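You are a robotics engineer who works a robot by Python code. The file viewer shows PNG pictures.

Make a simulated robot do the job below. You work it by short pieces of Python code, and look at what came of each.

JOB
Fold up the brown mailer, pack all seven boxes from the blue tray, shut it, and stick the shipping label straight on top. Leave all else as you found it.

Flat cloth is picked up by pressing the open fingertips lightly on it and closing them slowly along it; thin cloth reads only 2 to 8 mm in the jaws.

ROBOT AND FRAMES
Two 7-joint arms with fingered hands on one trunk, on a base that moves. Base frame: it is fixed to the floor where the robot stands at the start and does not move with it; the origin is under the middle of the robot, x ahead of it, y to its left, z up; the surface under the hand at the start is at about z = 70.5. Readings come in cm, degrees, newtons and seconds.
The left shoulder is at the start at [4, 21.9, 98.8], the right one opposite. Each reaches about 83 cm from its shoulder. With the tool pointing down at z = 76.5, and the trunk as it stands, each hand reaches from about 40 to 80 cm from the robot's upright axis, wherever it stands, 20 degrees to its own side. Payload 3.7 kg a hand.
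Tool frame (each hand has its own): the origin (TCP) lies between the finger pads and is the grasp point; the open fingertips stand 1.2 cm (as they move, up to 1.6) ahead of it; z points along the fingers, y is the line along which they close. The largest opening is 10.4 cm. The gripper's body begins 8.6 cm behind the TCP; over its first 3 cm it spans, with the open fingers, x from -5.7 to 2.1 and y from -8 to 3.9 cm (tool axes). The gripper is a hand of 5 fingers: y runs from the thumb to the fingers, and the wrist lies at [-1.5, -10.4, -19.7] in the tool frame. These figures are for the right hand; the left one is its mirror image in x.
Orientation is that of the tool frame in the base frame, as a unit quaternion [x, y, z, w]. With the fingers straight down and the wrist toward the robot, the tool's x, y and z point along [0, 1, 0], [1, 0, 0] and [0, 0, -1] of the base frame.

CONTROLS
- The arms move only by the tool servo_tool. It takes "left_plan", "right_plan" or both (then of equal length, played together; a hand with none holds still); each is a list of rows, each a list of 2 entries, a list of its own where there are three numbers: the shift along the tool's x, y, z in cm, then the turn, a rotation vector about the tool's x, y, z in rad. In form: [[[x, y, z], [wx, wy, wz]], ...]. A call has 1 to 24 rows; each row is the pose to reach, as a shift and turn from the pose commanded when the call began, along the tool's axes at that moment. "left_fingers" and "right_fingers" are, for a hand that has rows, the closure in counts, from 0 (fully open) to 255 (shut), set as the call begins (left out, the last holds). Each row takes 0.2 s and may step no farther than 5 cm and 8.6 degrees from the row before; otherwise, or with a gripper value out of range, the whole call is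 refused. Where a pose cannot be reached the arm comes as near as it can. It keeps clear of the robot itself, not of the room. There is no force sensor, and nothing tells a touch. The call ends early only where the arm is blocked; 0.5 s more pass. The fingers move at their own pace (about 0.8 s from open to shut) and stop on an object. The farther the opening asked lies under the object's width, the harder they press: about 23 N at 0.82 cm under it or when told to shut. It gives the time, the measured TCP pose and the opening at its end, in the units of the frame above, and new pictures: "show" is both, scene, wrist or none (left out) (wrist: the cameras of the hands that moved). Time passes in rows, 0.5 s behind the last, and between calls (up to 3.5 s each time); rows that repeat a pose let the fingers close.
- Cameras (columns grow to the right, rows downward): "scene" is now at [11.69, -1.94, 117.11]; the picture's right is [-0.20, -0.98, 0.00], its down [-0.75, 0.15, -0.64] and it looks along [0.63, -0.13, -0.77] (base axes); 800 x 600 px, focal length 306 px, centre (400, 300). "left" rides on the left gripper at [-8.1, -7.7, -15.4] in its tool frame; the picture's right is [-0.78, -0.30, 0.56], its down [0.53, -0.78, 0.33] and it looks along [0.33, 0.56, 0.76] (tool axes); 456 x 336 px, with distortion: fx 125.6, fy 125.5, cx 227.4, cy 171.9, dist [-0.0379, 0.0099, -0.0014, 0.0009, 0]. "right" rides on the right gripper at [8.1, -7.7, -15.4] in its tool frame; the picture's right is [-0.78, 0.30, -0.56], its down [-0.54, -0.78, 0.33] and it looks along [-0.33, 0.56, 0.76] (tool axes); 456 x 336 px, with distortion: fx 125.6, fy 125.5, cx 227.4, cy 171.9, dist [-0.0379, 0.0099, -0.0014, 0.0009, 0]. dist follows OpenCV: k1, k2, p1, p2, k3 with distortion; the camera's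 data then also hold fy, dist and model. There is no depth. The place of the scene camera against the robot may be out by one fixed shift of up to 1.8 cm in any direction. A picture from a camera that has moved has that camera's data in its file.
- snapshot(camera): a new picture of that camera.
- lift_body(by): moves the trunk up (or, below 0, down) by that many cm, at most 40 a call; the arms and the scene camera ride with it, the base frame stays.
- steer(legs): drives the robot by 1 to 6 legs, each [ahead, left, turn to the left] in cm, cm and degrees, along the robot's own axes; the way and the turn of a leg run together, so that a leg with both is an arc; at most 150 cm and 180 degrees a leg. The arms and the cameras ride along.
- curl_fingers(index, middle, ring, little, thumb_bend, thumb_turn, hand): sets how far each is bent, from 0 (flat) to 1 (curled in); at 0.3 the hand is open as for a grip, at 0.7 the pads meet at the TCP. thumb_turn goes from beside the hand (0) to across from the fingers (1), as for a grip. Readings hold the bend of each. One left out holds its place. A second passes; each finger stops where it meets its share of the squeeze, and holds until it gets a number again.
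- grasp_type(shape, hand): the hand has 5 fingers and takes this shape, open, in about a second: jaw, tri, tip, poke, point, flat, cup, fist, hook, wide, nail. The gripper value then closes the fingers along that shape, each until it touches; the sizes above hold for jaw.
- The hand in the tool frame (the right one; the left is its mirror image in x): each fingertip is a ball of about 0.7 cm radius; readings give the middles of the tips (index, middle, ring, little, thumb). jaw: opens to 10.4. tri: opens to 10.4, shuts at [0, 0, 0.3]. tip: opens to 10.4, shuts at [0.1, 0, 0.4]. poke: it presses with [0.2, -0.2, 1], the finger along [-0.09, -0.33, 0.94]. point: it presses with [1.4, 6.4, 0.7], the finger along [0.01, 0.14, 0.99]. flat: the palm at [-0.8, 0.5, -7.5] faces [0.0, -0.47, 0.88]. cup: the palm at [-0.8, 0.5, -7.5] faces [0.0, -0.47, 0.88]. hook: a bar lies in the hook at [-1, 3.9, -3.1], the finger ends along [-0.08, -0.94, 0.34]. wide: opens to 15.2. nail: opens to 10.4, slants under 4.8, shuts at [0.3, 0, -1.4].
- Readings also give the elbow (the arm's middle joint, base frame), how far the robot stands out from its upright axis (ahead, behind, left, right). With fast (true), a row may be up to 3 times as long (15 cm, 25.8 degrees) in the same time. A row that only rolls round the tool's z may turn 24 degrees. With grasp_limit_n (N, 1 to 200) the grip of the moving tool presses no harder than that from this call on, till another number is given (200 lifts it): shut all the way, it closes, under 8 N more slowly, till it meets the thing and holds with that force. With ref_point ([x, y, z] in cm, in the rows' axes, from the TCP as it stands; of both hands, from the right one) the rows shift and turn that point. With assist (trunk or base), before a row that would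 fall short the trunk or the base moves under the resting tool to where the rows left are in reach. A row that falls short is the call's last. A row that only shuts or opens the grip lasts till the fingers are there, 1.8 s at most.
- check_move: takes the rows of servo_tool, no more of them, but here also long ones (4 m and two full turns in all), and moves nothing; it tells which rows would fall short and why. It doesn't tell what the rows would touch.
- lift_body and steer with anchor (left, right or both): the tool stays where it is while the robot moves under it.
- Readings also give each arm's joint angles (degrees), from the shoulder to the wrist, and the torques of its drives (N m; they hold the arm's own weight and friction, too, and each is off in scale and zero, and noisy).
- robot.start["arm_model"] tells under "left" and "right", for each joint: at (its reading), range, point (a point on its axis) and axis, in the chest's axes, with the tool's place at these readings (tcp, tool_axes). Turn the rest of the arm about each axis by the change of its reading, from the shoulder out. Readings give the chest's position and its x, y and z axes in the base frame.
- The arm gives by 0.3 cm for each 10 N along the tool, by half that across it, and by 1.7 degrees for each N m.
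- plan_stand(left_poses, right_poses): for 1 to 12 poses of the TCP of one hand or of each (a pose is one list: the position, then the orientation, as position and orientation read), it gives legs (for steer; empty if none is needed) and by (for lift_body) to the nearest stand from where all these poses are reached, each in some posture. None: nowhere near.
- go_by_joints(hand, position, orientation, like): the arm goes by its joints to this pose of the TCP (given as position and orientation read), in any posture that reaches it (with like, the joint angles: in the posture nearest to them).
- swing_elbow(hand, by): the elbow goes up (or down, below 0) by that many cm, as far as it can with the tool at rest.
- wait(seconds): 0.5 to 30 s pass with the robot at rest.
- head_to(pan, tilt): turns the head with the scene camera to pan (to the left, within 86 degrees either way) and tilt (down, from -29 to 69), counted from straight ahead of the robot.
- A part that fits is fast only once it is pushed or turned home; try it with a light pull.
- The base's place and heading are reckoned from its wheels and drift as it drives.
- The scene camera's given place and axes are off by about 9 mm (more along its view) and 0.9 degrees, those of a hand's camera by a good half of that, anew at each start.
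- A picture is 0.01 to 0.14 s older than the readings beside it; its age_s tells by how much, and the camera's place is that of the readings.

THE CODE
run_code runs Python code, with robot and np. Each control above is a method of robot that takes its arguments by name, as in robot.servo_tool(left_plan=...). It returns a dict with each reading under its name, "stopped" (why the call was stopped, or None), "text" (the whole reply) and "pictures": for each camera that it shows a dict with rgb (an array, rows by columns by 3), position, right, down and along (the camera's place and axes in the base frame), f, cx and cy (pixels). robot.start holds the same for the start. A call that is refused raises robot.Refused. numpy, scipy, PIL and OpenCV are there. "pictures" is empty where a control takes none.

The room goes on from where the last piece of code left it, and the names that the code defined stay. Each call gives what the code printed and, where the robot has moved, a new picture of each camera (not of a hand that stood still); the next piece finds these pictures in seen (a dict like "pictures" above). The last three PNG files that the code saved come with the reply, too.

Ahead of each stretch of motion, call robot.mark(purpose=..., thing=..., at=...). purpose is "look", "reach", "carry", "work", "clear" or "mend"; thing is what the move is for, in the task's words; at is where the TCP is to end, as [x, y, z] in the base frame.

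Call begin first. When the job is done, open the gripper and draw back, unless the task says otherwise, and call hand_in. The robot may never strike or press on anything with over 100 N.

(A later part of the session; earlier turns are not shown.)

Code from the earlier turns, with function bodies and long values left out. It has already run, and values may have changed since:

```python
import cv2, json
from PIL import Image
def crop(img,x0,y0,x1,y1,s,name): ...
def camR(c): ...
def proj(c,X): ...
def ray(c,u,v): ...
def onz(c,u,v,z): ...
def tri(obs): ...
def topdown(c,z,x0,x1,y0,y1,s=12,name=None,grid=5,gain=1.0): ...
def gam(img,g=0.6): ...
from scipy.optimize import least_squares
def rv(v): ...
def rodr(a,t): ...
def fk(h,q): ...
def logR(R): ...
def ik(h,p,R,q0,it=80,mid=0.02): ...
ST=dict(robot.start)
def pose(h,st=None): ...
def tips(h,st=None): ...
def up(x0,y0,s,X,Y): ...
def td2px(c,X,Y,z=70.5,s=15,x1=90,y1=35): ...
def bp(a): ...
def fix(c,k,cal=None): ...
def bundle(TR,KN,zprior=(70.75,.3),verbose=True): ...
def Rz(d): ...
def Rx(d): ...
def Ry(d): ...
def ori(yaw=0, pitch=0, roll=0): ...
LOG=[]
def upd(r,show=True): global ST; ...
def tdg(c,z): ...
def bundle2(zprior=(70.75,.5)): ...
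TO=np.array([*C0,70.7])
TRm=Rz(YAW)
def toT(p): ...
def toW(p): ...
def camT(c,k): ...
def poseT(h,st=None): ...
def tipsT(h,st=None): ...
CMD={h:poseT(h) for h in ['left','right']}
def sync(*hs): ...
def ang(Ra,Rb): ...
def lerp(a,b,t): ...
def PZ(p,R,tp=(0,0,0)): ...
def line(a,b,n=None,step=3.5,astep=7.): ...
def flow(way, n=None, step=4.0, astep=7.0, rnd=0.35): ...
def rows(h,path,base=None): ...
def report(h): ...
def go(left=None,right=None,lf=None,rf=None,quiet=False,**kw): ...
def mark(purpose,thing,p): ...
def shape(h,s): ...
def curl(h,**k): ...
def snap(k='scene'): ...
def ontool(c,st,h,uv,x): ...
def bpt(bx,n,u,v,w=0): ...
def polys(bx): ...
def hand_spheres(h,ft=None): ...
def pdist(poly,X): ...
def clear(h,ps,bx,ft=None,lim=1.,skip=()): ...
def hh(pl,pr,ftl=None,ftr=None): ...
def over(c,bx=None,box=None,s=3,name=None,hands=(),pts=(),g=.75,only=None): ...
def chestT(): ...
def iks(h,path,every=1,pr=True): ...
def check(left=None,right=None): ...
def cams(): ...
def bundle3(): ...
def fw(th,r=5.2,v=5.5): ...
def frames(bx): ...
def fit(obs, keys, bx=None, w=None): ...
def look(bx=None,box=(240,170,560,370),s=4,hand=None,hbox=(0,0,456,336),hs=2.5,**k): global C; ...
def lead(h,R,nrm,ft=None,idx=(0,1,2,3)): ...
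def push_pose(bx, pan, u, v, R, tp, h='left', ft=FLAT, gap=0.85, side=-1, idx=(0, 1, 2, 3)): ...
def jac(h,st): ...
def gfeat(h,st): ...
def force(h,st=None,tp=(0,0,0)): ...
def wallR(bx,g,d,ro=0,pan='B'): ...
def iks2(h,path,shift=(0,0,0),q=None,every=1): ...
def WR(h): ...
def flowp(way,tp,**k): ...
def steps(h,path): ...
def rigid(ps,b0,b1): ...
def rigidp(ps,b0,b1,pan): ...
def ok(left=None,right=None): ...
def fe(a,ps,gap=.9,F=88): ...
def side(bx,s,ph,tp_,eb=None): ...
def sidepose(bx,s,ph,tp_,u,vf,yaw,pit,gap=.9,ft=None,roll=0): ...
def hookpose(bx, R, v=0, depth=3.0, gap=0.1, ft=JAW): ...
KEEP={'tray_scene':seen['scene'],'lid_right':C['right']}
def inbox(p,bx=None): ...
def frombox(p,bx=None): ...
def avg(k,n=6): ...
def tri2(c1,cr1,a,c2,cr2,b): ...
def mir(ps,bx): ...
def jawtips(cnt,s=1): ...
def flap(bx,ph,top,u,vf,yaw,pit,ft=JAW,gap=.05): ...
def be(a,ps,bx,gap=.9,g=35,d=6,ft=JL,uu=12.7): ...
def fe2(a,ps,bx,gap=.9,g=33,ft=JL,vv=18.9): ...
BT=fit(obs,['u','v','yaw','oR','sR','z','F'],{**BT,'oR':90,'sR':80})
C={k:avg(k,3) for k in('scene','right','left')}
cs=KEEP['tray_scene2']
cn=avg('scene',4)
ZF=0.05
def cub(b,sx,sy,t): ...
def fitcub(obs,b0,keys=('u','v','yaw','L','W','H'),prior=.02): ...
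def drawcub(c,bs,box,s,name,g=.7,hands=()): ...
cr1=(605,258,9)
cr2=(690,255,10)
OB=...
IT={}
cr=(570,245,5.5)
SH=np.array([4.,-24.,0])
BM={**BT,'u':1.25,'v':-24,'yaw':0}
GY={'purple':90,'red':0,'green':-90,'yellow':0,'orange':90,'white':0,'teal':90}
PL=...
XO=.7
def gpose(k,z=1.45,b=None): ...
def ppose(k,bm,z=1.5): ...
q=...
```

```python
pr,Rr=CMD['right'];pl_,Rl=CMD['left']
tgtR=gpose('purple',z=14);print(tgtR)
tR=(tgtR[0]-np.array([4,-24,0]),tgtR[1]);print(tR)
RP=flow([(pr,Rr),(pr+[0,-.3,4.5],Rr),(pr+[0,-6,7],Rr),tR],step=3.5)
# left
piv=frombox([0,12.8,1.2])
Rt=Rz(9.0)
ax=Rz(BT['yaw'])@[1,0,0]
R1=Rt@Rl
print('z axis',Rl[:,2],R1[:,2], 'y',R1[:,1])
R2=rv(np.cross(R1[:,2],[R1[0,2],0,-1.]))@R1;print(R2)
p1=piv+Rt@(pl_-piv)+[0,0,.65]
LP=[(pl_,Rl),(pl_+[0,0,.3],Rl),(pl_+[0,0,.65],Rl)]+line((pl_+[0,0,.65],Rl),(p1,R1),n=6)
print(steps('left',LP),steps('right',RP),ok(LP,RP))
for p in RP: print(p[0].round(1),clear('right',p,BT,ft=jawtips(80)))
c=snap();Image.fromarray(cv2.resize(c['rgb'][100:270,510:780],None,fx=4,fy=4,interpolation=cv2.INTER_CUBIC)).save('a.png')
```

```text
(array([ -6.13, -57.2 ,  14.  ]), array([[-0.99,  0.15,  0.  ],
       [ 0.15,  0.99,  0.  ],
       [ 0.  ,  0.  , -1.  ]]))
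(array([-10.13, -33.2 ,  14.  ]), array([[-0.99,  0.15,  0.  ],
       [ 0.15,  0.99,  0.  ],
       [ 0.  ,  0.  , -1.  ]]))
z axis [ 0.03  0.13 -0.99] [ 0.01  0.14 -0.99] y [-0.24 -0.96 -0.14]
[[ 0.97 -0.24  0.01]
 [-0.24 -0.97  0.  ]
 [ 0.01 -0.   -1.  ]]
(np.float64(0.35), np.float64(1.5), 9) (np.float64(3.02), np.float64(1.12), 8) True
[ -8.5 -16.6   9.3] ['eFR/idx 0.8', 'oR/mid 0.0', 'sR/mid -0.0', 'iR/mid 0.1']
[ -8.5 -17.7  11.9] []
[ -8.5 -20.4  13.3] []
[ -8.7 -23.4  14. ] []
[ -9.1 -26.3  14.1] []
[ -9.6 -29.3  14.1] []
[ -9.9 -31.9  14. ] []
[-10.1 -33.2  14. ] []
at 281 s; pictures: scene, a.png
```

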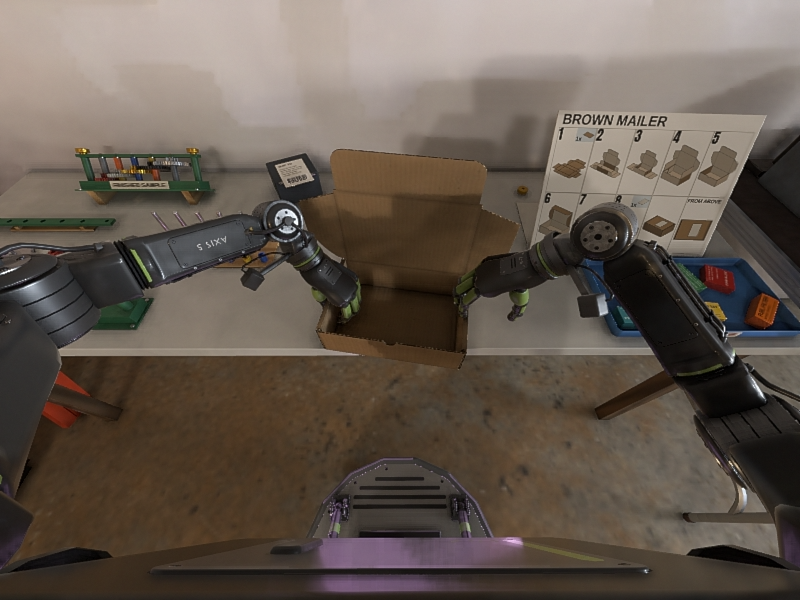

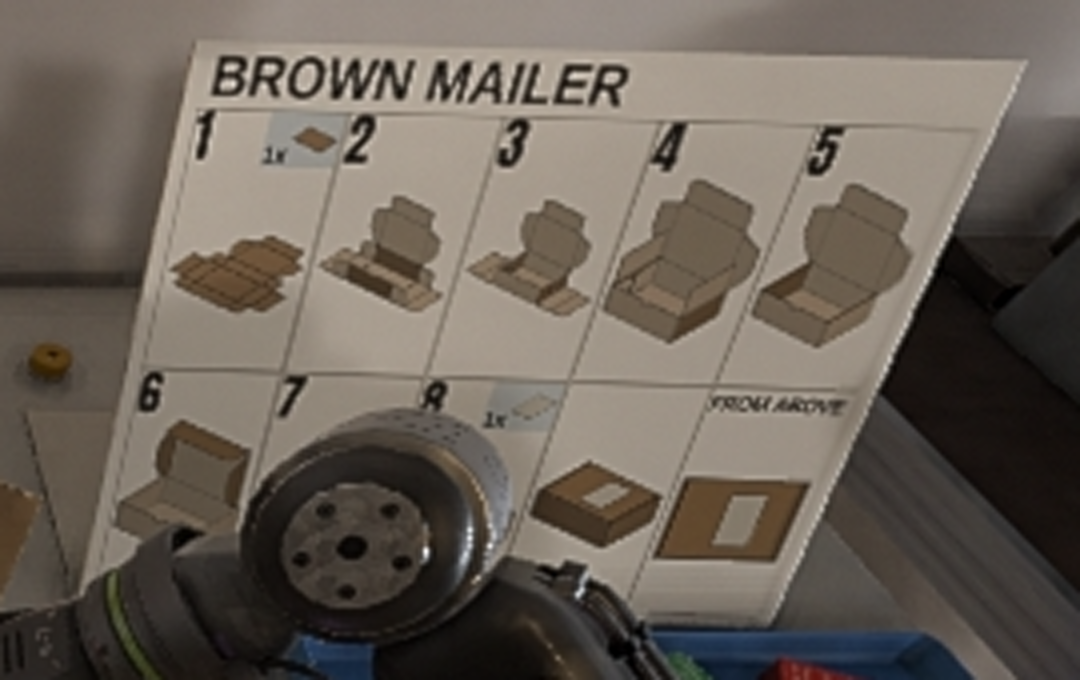

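```python
R2=Rx(-4.5)@R1;print(R2[:,2])
LP=[(pl_,Rl),(pl_+[0,0,.3],Rl),(pl_+[0,0,.65],Rl)]+line((pl_+[0,0,.65],Rl),(p1,R2),n=6)
mark('work','brown mailer (square it to the table edge)',p1)
go(LP,RP,rf=255*(1-4.6/10.4))
BT={**BT,'u':-2.8,'v':0,'yaw':0}
look(BT,box=(280,130,560,380),s=4,hand=['left','right'],hs=2)
```

```text
[ 0.01  0.06 -1.  ]
left T [-3.93 13.59  1.15] err [0.14 0.27 0.1 ] rot err [-0.01  0.13 -0.12] w 0.84 q [ 68.  39. -88.  81. -73.  62. 108.] tau [13.26, 0.19, 5.63, 2.71, 0.44, -0.41, -0.04]
right T [-10.24 -33.16  13.99] err [-0.11  0.04 -0.01] rot err [ 0.24  0.08 -0.07] w 4.64 q [ 21.  58.  -6. 102.  96. -94. -59.] tau [8.58, 9.43, 5.2, 2.6, 0.64, 0.26, -0.16]
at 283 s; pictures: scene, right, left, a.png, b.png, c.png
```

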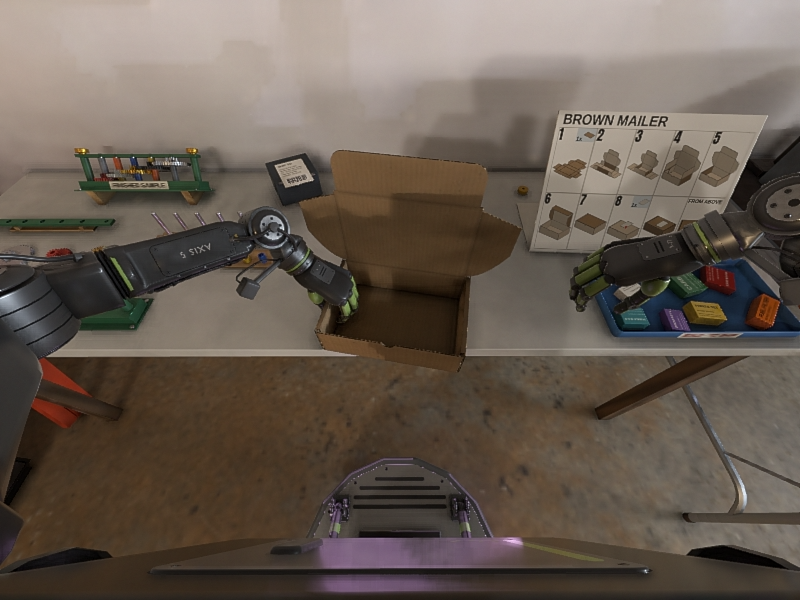

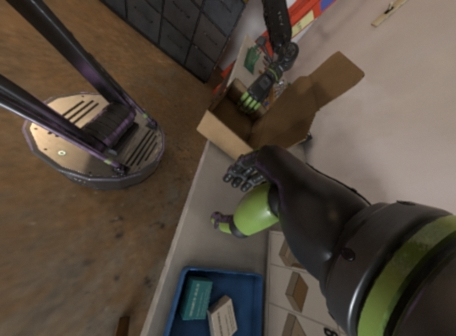

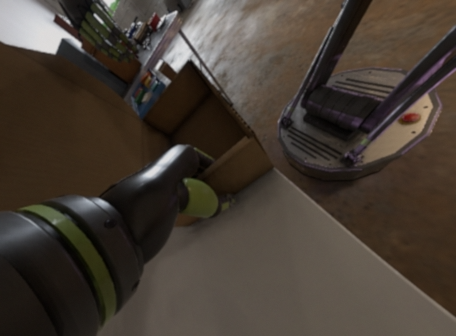

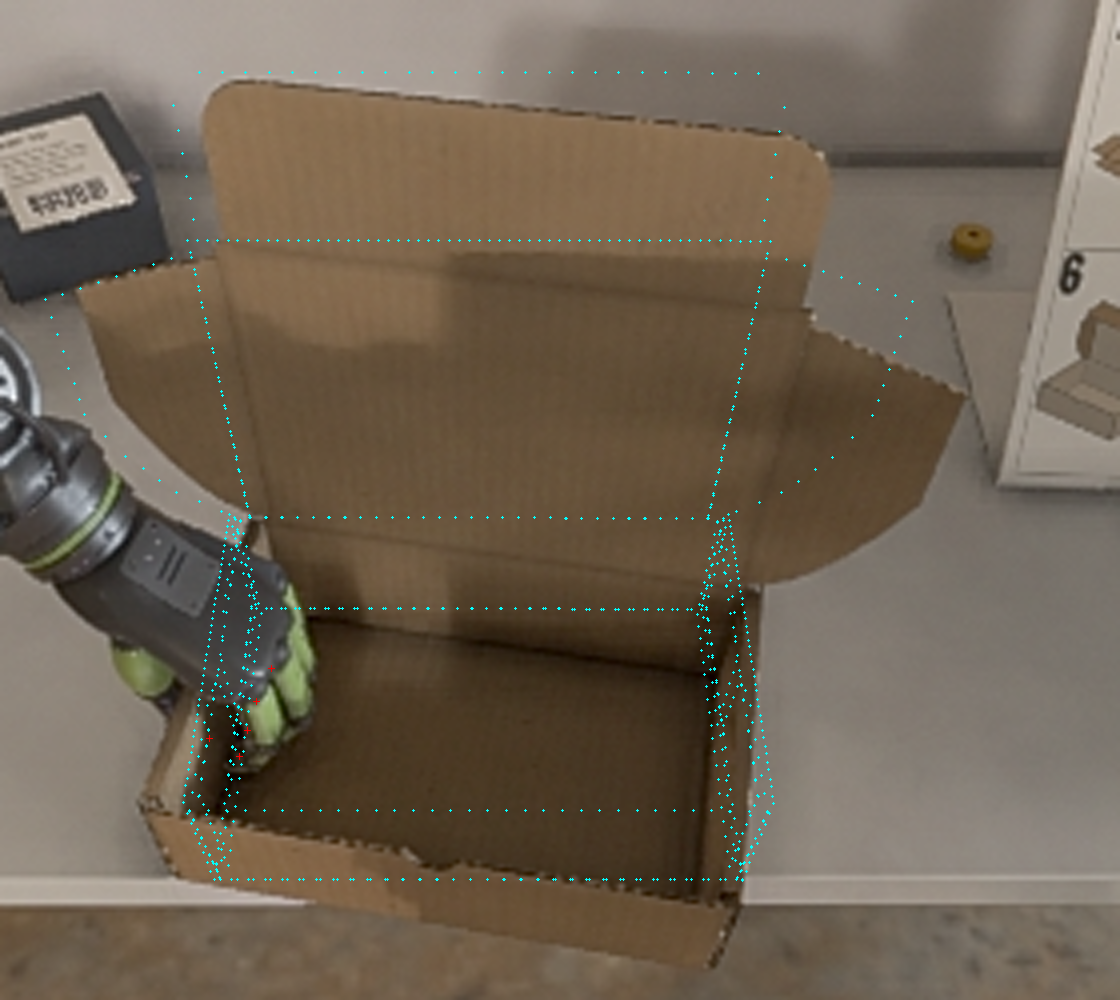

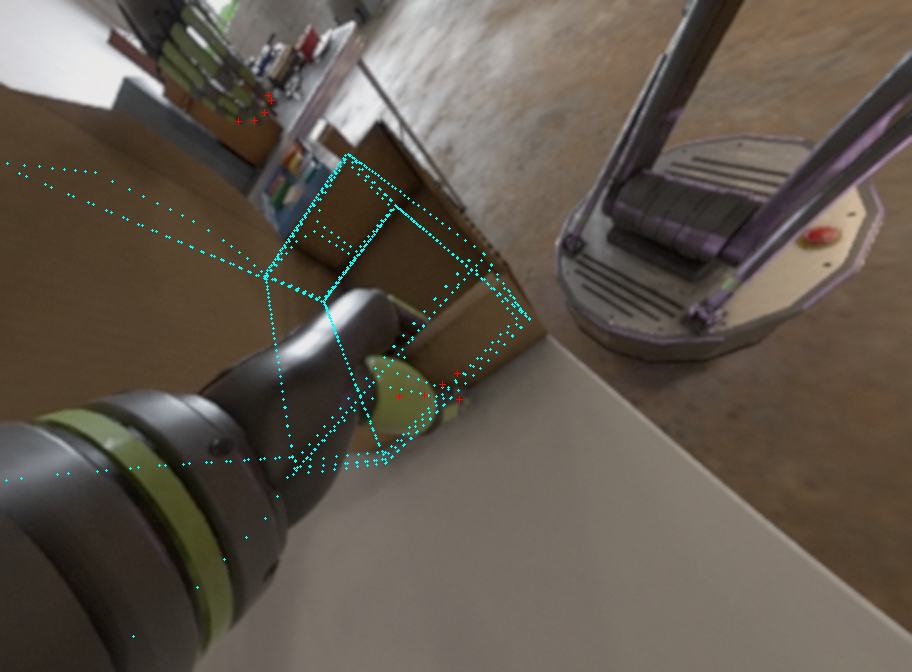

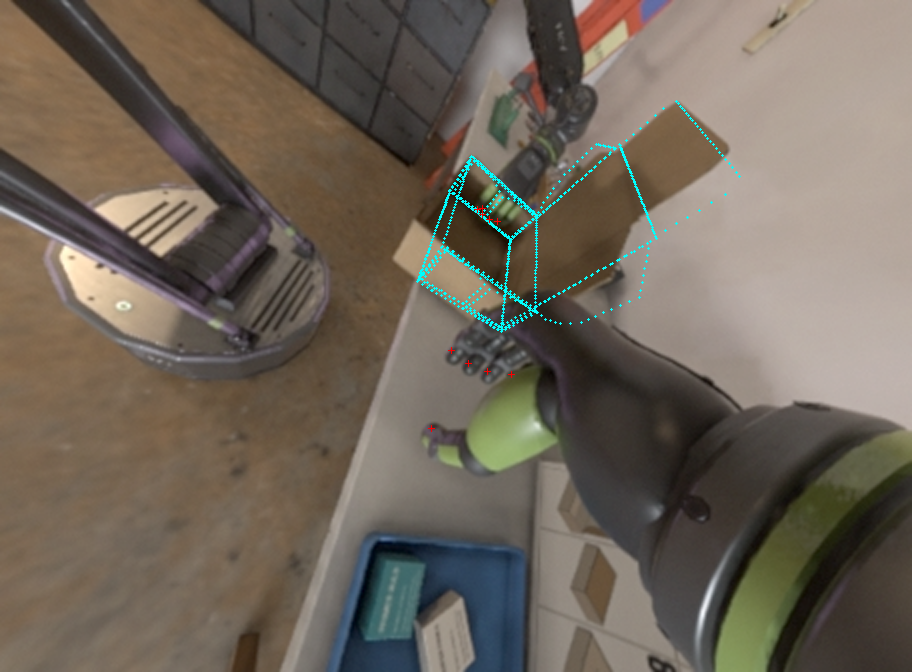

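```python
c=avg('scene',8);C['scene']=c
BT={**BT,'u':-4.82,'v':0.09,'yaw':-9.0}
cr=(280,130,4)
b=fit([(c,cr,[('F',-8.6,12.9,175,875),('F',-8.6,-12.9,712,966),('F',-16.35,-12.9,738,903),('lid',33.2,-12.1,808,310),('wR',30.2,-18.9,965,396),('wL',30.2,18.9,80,290),('B',8.6,-12.4,708,673)])],['u','v','yaw','lid'],BT)
over(c,None,(430,255,490,380),8,'a.png',g=.6)
over(c,b,(300,240,490,380),6,'b.png',g=.6)
cl=avg('left',6);over(cl,None,(120,40,290,230),6,'c.png',g=.5)
```

```text
{'u': -5.19, 'v': 0.31, 'yaw': -9.84, 'lid': -0.4} rms 1.16 max 3.3
at 283 s; pictures: a.png, b.png, c.png
```

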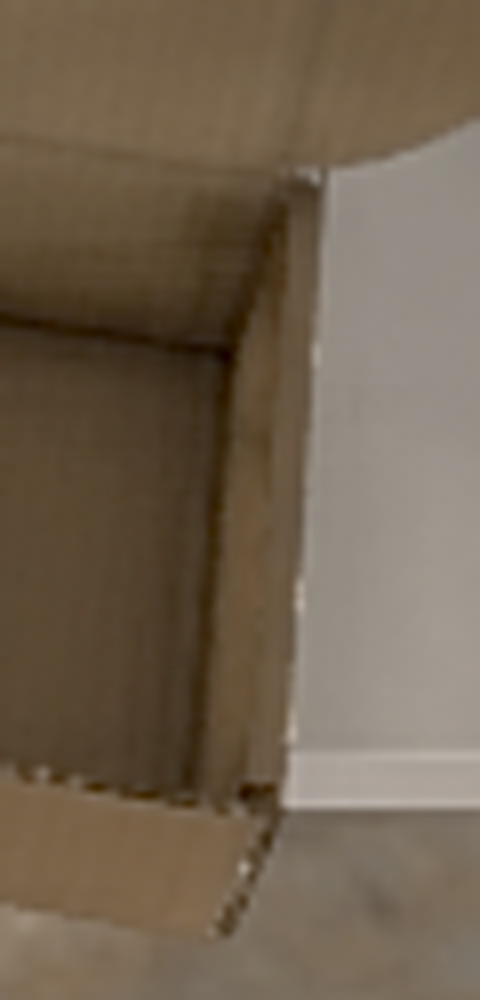

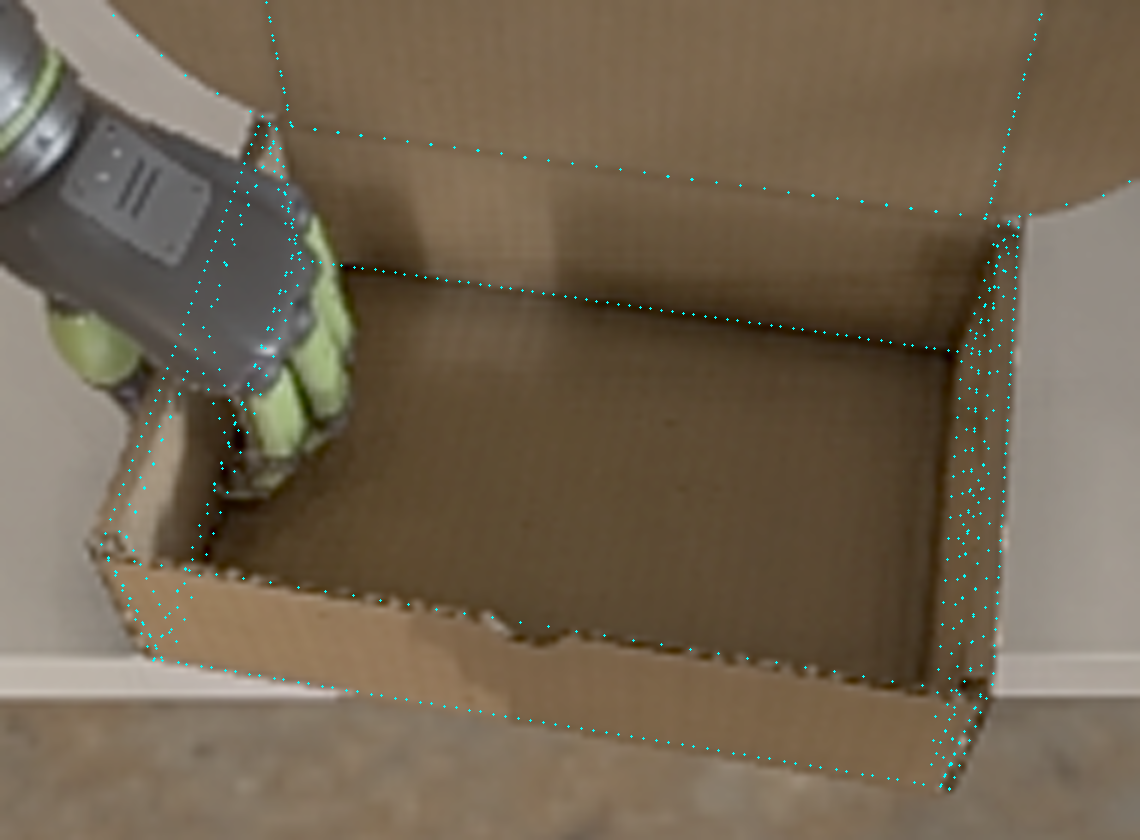

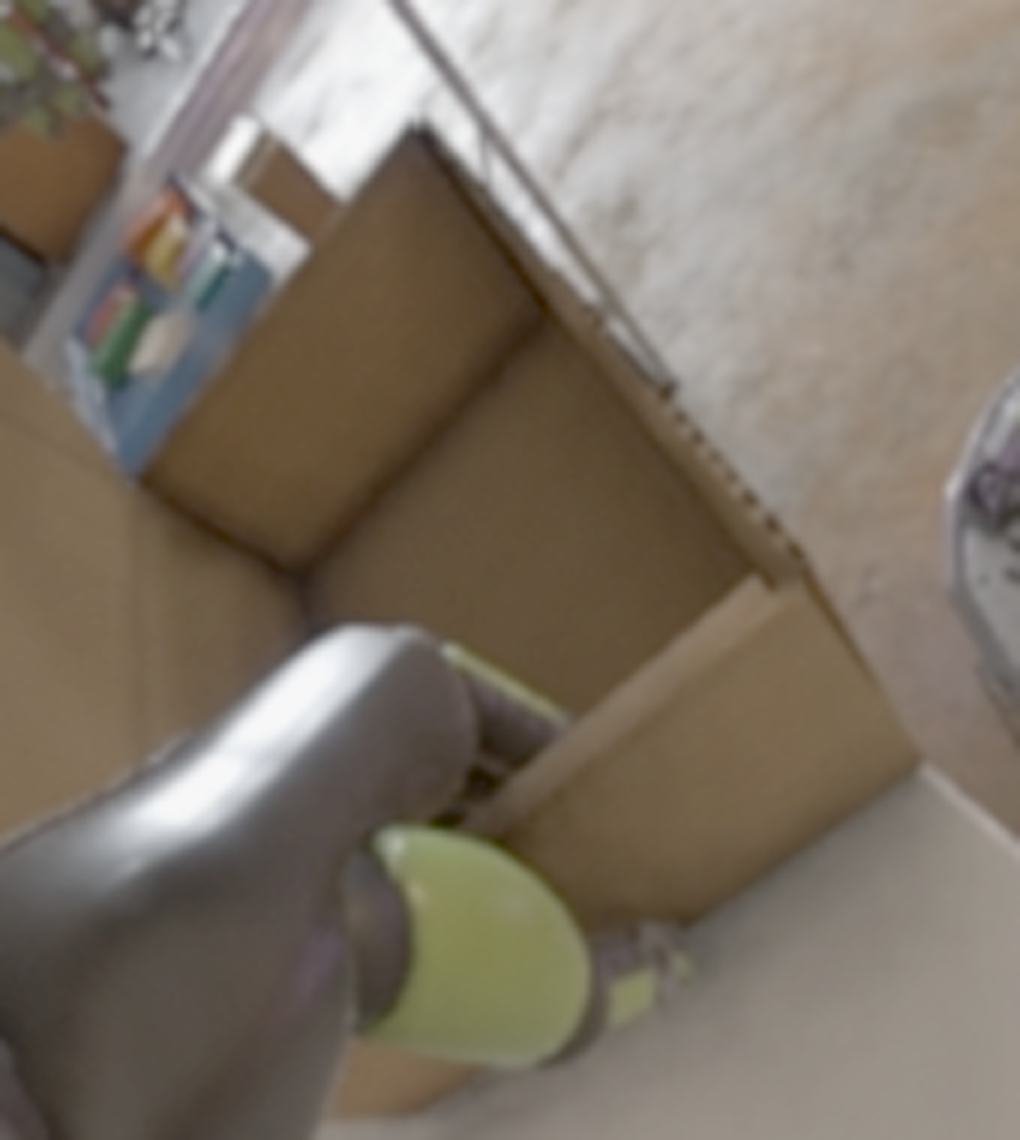

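```python
BT=b
pl_,Rl=CMD['left']
piv=frombox([-0.9,12.8,1.2]);print(piv,inbox(poseT('left')[0]))
Rt=Rz(13.)
p1=piv+Rt@(pl_-piv)+[0.6,0,0];R1=Rt@Rl
LP=line((pl_,Rl),(p1,R1),n=6)
iks('left',LP,every=3)
if ok(LP):
    mark('work','brown mailer (square it to the table edge)',p1)
    go(LP)
look({**BT,'u':-2.3,'v':0.2,'yaw':0},box=(280,130,560,380),s=4)
```

```text
[-3.89 13.08  1.2 ] [-1.03 13.3   1.15]
0 e0.0 m54(j6) [ 66.  39. -86.  82. -75.  61. 110.] elbow [-22.  40.  29.]
3 e0.0 m55(j7) [ 64.  41. -84.  84. -78.  58. 117.] elbow [-23.  41.  29.]
5 e0.0 m50(j7) [ 64.  41. -84.  85. -80.  56. 122.] elbow [-23.  41.  28.]
left T [-3.39 13.33  1.21] err [0.13 0.06 0.16] rot err [-0.14 -0.13 -0.51] w 0.79 q [ 67.  42. -88.  86. -77.  54. 121.] tau [13.83, 2.11, 5.59, 2.37, 0.12, -0.35, 0.12]
at 285 s; pictures: scene, left, a.png
```

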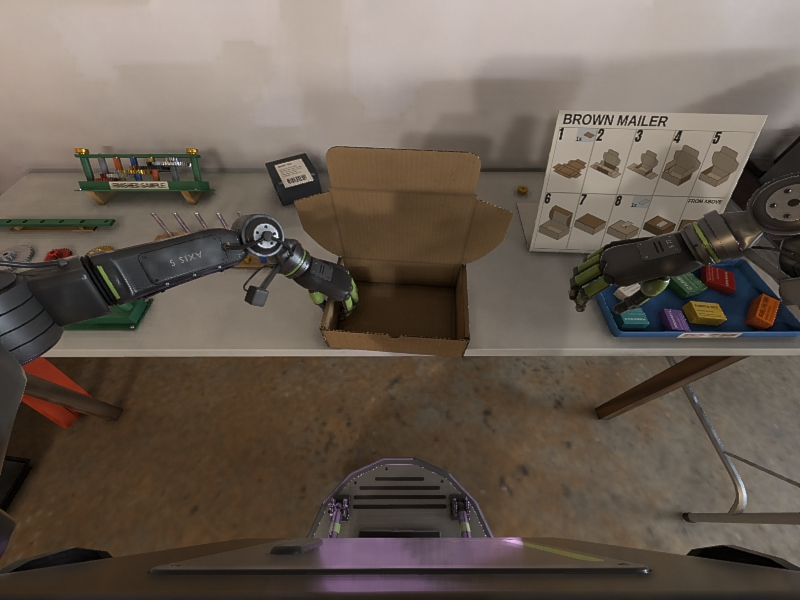

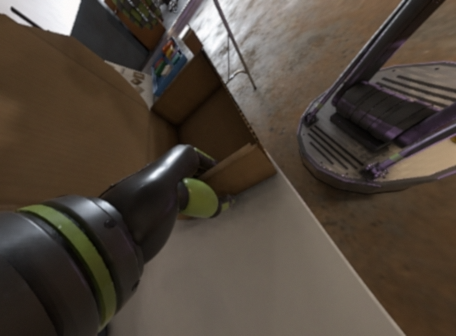

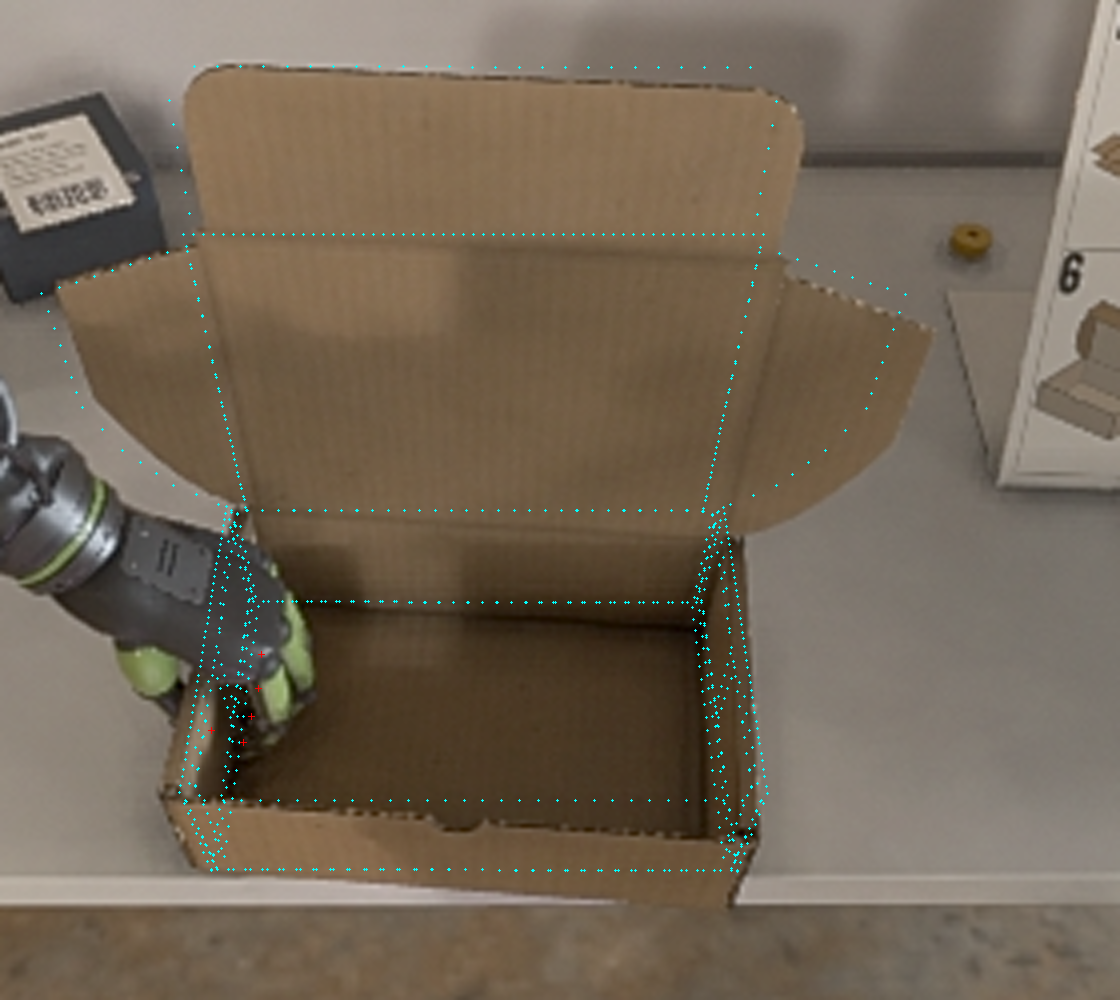

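```python
PRE=dict(scene=avg('scene',6),right=avg('right',4))
mark('carry','brown mailer (next to the blue tray)',CMD['left'][0]+[4,-24,0])
r=upd(robot.steer(legs=[[4,-24,0]]))
print(r['text'][:700])
print(poseT('left'),poseT('right'))
look({**BT,'u':.7,'v':-24,'yaw':-3},box=(0,0,800,600),s=1.6,hand=['right'],hs=2.5)
```

```text
time: 287.0
left_position: [47.0, -25.63, 71.99]
left_orientation: [0.998, 0.057, -0.005, -0.03]
left_gripper_width: 0.77
left_shape: jaw
left_bend: [0.69, 0.68, 0.69, 0.68, 0.7, 1.0]
left_fingertips: [[-0.56, 1.2, 0.21], [1.19, 1.06, 0.23], [2.75, 1.04, -0.14], [4.14, 1.2, -1.21], [-0.26, -0.63, 0.28]]
left_joint angles: [67.3, 41.8, -88.5, 85.6, -77.0, 54.1, 121.8]
left_joint torques: [13.63, 0.48, 5.7, 2.77, 0.35, -0.19, -0.04]
left_elbow: [23.81, -0.22, 100.31]
right_position: [46.18, -72.66, 84.77]
right_orientation: [0.012, 1.0, 0.003, -0.001]
right_gripper_width: 4.64
right_shape: jaw
right_bend: [0.52, 0.52, 0.52, 0.52, 0.52, 1.0]
right_fingertips: [[0.64, 3.07, 0.41], [-1.18, 2.95, 
(array([  0.82, -11.16,   1.29]), array([[ 1.  , -0.02, -0.01],
       [-0.02, -1.  ,  0.06],
       [-0.01, -0.06, -1.  ]])) (array([ -6.15, -57.68,  14.07]), array([[-0.99,  0.15, -0.  ],
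       [ 0.15,  0.99,  0.01],
       [ 0.  ,  0.01, -1.  ]]))
at 287 s; pictures: scene, right, left, a.png, b.png
```

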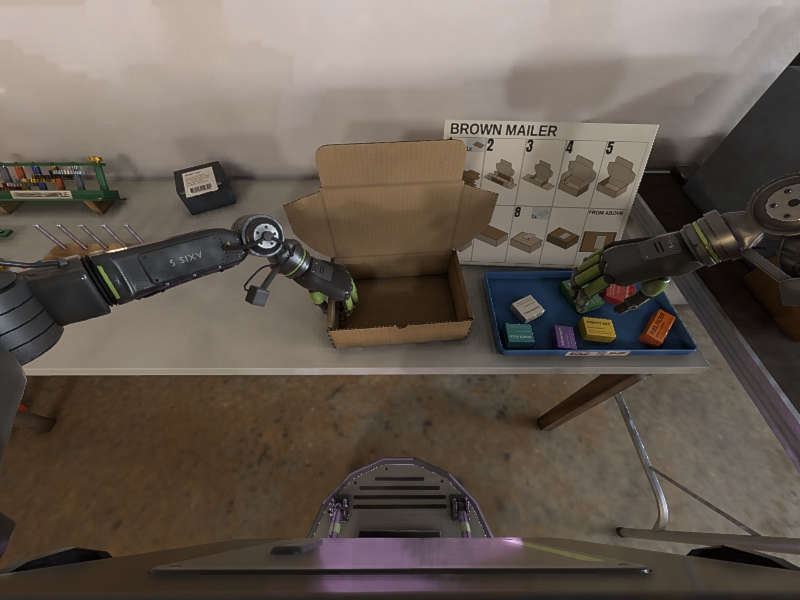

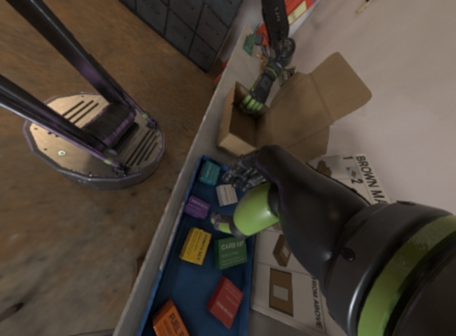

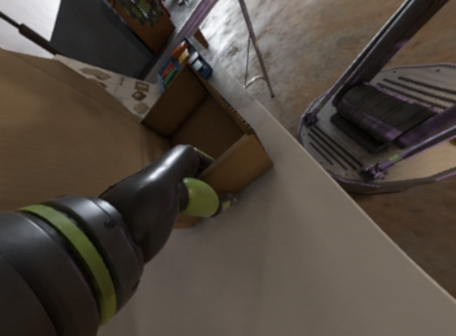

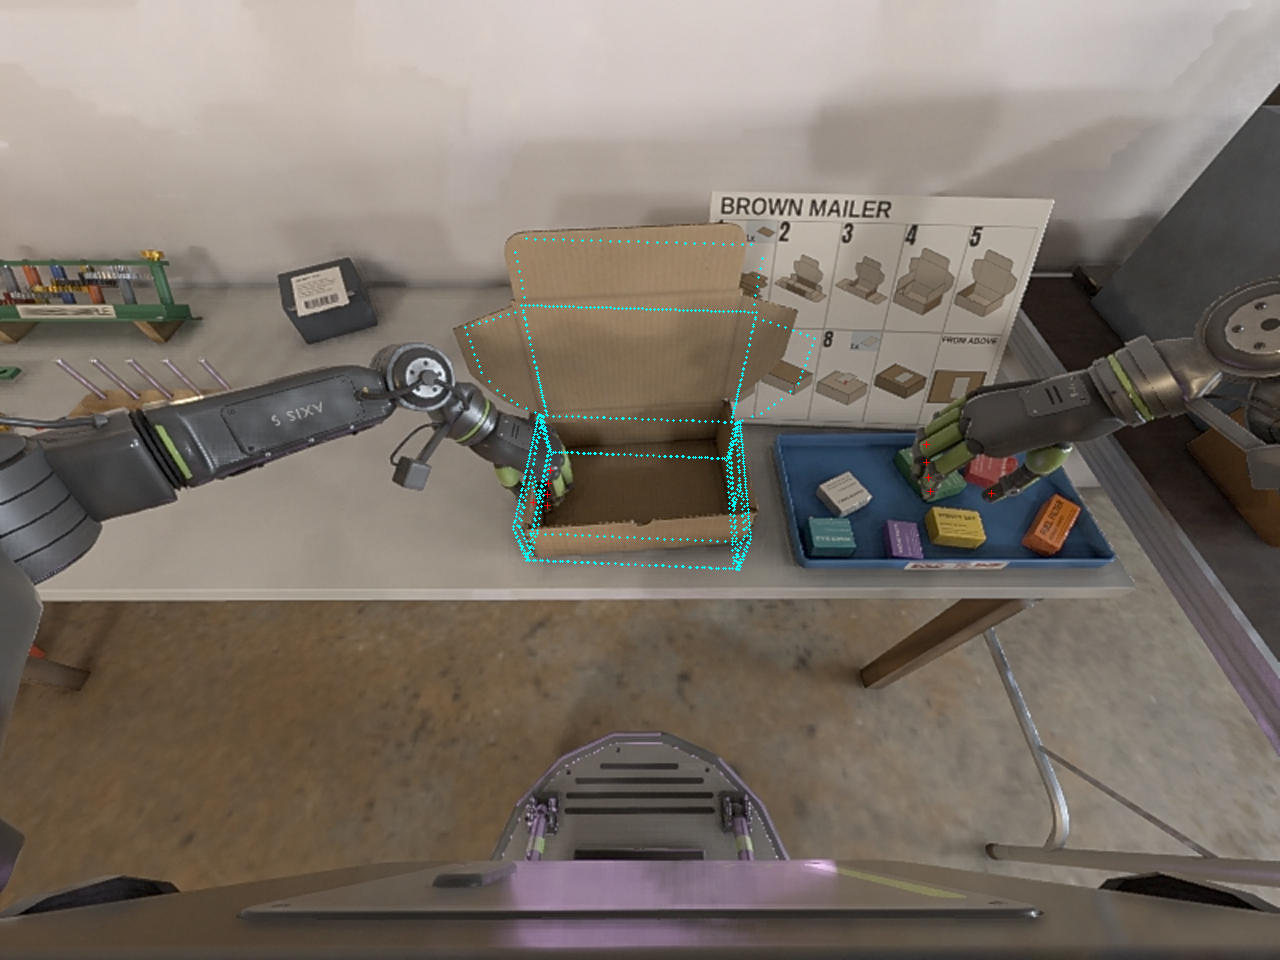

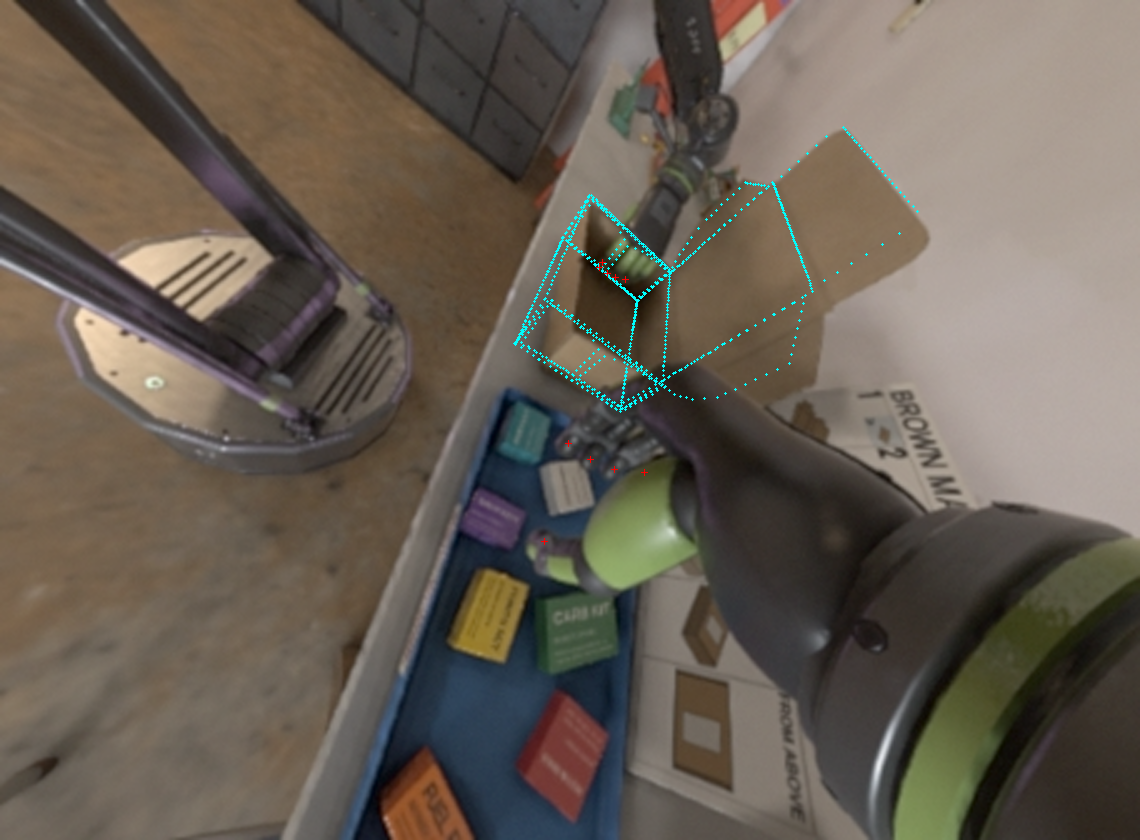

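```python
def chestTs(st):
    return toT(st['chest position']) if 'chest position' in st else None
print([k for k in ST.keys()])
for l in LOG[-2:]: print({k:l[k] for k in l if 'chest' in k or 'base' in k or 'robot' in k})
C={'scene':avg('scene',8),'right':avg('right',8)}
drawcub(C['scene'],list(IT.values()),(480,260,710,370),5,'a.png')
drawcub(C['right'],list(IT.values()),(140,145,270,336),6,'b.png')
over(C['scene'],None,(270,130,510,360),4,'c.png',g=.8)
```

```text
['stopped', 'text', 'time', 'left_position', 'left_orientation', 'left_gripper_width', 'left_shape', 'left_bend', 'left_fingertips', 'left_joint angles', 'left_joint torques', 'left_elbow', 'right_position', 'right_orientation', 'right_gripper_width', 'right_shape', 'right_bend', 'right_fingertips', 'right_joint angles', 'right_joint torques', 'right_elbow', 'trunk travel left (down, up)', 'robot x, y, heading', 'stands out', 'chest position', 'chest axes', 'head pan, tilt', 'pictures', 'arm_model', "left joints allow a turn about the tool's z of", "right joints allow a turn about the tool's z of", 'left hand out of reach, approached as far as the arm can']
{'robot x, y, heading': [-4.54, -21.63, 8.1], 'chest position': [-4.42, -21.58, 109.91], 'chest axes': [[0.9906, 0.1367, -0.0009], [-0.1367, 0.9906, 0.0009], [0.001, -0.0008, 1.0]]}
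{'robot x, y, heading': [2.88, -44.98, 7.3], 'chest position': [2.82, -44.96, 109.79], 'chest axes': [[0.9914, 0.1308, -0.001], [-0.1308, 0.9914, 0.001], [0.0011, -0.0009, 1.0]]}
at 287 s; pictures: a.png, b.png, c.png
```

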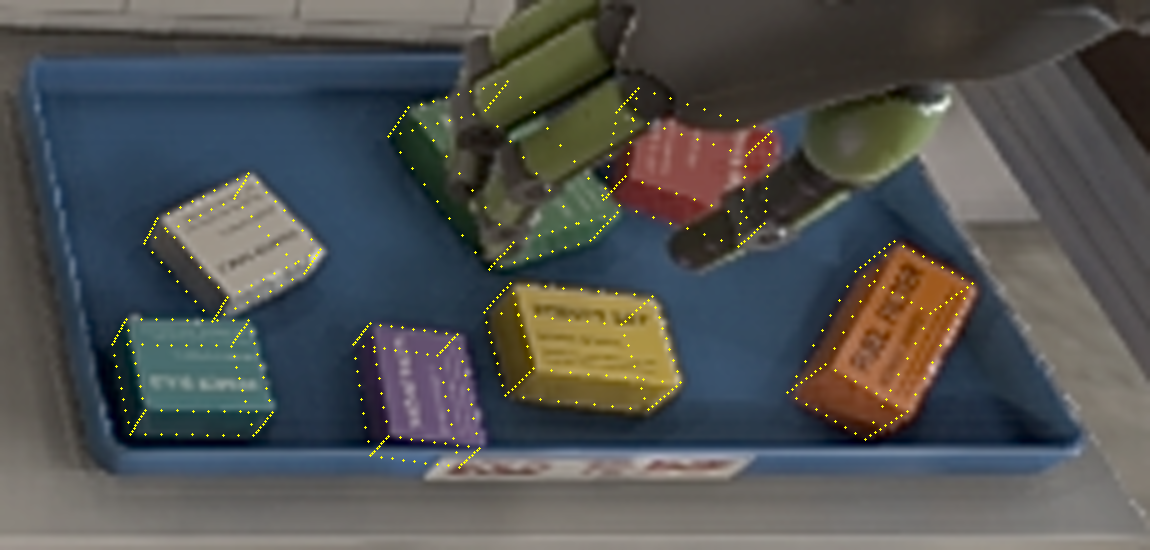

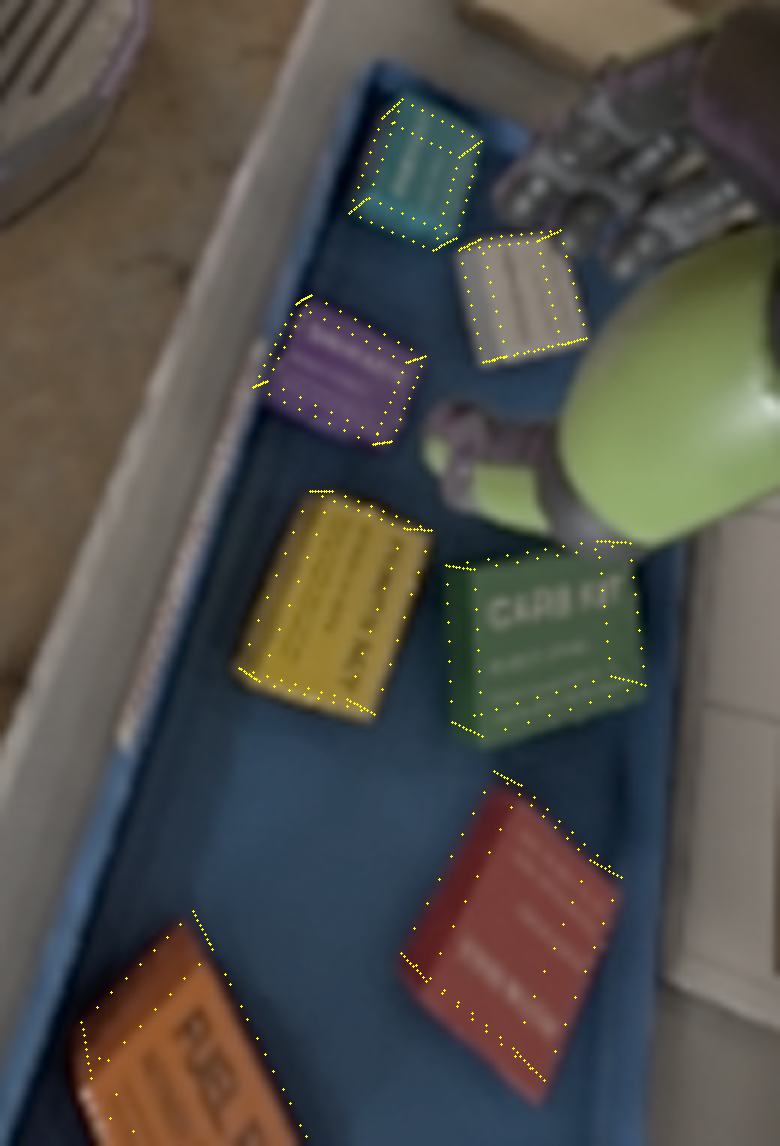

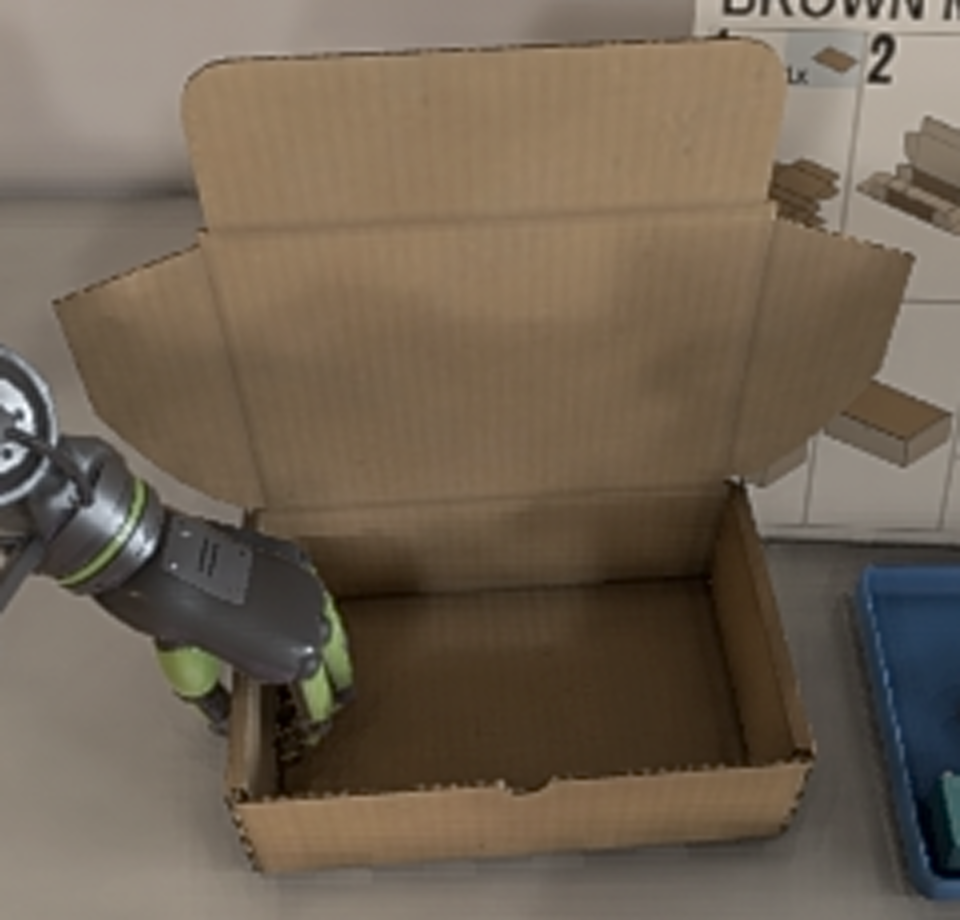

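```python
def carry_cmd(l0,l1):
    p0,R0=toT(l0['chest position']),TRm.T@np.array(l0['chest axes']).T
    p1,R1=toT(l1['chest position']),TRm.T@np.array(l1['chest axes']).T
    D=R1@R0.T
    for h in CMD: CMD[h]=(p1+D@(CMD[h][0]-p0),D@CMD[h][1])
carry_cmd(LOG[-2],LOG[-1]);report('left');report('right')
cs,cr_=C['scene'],C['right'];A=(480,260,5);B_=(140,145,6)
O={'purple':([(1,1,1,371,324),(1,-1,1,462,333),(-1,-1,1,486,446),(1,1,0,355,345)],[(1,1,1,425,360),(1,-1,1,390,447),(-1,1,1,312,299),(-1,-1,1,266,388)]),
'yellow':([(1,1,1,513,284),(1,-1,1,654,296),(-1,-1,1,683,383),(-1,1,1,533,371),(-1,1,0,507,398),(-1,-1,0,650,415),(1,1,0,487,313)],[(1,1,1,433,534),(1,-1,1,373,722),(-1,-1,0,235,672),(-1,1,0,308,495),(-1,1,1,333,494)]),
'teal':([(1,1,1,127,317),(1,-1,1,251,320),(-1,-1,1,273,410),(-1,1,1,146,408),(-1,1,0,129,437),(-1,-1,0,257,439)],[(1,1,1,483,140),(-1,1,1,402,95),(1,-1,1,457,243),(-1,-1,0,352,215),(1,-1,0,436,252)]),
'white':([(1,1,1,159,218),(1,-1,1,251,172),(-1,-1,1,327,251),(-1,1,1,230,298),(1,1,0,146,245),(-1,-1,0,308,277)],[(1,1,1,562,233),(1,-1,1,590,345),(-1,-1,0,480,366),(-1,1,0,456,252)]),
'green':([(1,1,1,409,106),(1,1,0,391,138),(-1,1,0,500,272),(-1,-1,0,597,243),(-1,-1,1,622,208)],[(-1,1,0,444,570),(-1,1,1,470,570),(-1,-1,0,450,735),(-1,-1,1,478,750),(1,-1,1,647,700)]),
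'red':([(-1,1,0,602,190),(-1,-1,1,750,190)][:1]+[(1,-1,1,782,132)],[(1,1,1,622,891),(-1,1,1,520,800),(-1,1,0,497,783),(-1,-1,0,399,968),(-1,-1,1,420,1000),(1,-1,1,541,1106)]),
'orange':([(1,1,1,897,241),(1,-1,1,978,286),(-1,-1,0,866,440),(-1,1,0,790,394),(-1,1,1,823,362),(-1,-1,1,905,410)],[(1,1,0,186,921)][:0])}
IT0={k:dict(v) for k,v in IT.items()}
for k,(a,b_) in O.items():
    f,rms=fitcub([(cs,A,a),(cr_,B_,b_)],IT0[k],prior=.3);print(k,f,rms,'old',list(IT0[k].values()))
    IT[k]=f
cr=(270,130,4)
BM=fit([(cs,cr,[('F',-8.6,12.9,258,872),('F',-8.6,-12.9,785,833),('F',-16.35,-12.9,810,760),('F',-16.35,12.9,240,803),('lid',33.2,-12.1,776,203),('lid',33.2,12.1,198,233),('wR',30.2,-18.9,915,258),('wL',30.2,18.9,53,303),('B',8.6,-12.4,708,578)])],['u','v','yaw','lid','rol','z','F'],{**BT,'u':2,'v':-24,'yaw':5})
drawcub(cs,list(IT.values()),(480,260,710,370),5,'a.png');drawcub(cr_,list(IT.values()),(140,145,270,336),6,'b.png');over(cs,BM,(270,130,510,360),4,'c.png',g=.8)
```

```text
left T [  0.82 -11.16   1.29] err [ 0.15 -0.04  0.36] rot err [-0.01  0.19  0.18] w 0.77 q [ 67.  42. -88.  86. -77.  54. 122.] tau [13.63, 0.48, 5.7, 2.77, 0.35, -0.19, -0.04]
right T [ -6.15 -57.68  14.07] err [ 0.07 -0.12  0.2 ] rot err [0.35 0.06 0.05] w 4.64 q [ 21.  58.  -6. 102.  96. -94. -59.] tau [8.04, 10.26, 5.39, 2.59, 0.71, 0.32, -0.17]
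purple {'u': -5.41, 'v': -57.47, 'yaw': -8.33, 'L': 5.06, 'W': 3.55, 'H': 1.74} 0.1 old [-5.44, -57.3, -8.6, 5.12, 3.43, 1.73]
yellow {'u': -3.44, 'v': -64.68, 'yaw': -7.15, 'L': 4.09, 'W': 5.66, 'H': 2.27} 0.27 old [-3.41, -64.56, -6.72, 4.01, 5.63, 2.29]
teal {'u': -4.69, 'v': -48.41, 'yaw': -1.22, 'L': 4.2, 'W': 5.07, 'H': 2.16} 0.3 old [-4.69, -48.37, -1.23, 4.13, 4.95, 2.06]
white {'u': 1.64, 'v': -51.75, 'yaw': 27.13, 'L': 4.59, 'W': 5.15, 'H': 1.94} 0.24 old [1.68, -51.61, 27.58, 4.45, 5.07, 1.89]
green {'u': 5.39, 'v': -64.58, 'yaw': 16.79, 'L': 7.65, 'W': 5.43, 'H': 2.13} 0.46 old [5.38, -64.32, 16.77, 7.55, 5.19, 2.14]
red {'u': 6.05, 'v': -73.46, 'yaw': -28.19, 'L': 5.64, 'W': 5.79, 'H': 1.64} 0.43 old [5.88, -73.0, -26.95, 5.53, 5.56, 1.79]
orange {'u': -3.13, 'v': -77.15, 'yaw': -44.91, 'L': 8.16, 'W': 3.07, 'H': 2.33} 0.28 old [-3.12, -77.03, -43.76, 8.08, 3.04, 2.39]
{'u': 2.52, 'v': -24.09, 'yaw': 4.82, 'lid': 0.04, 'rol': 0.16, 'z': 0.4, 'F': 87.71} rms 0.63 max 2.2
at 287 s; pictures: a.png, b.png, c.png
```

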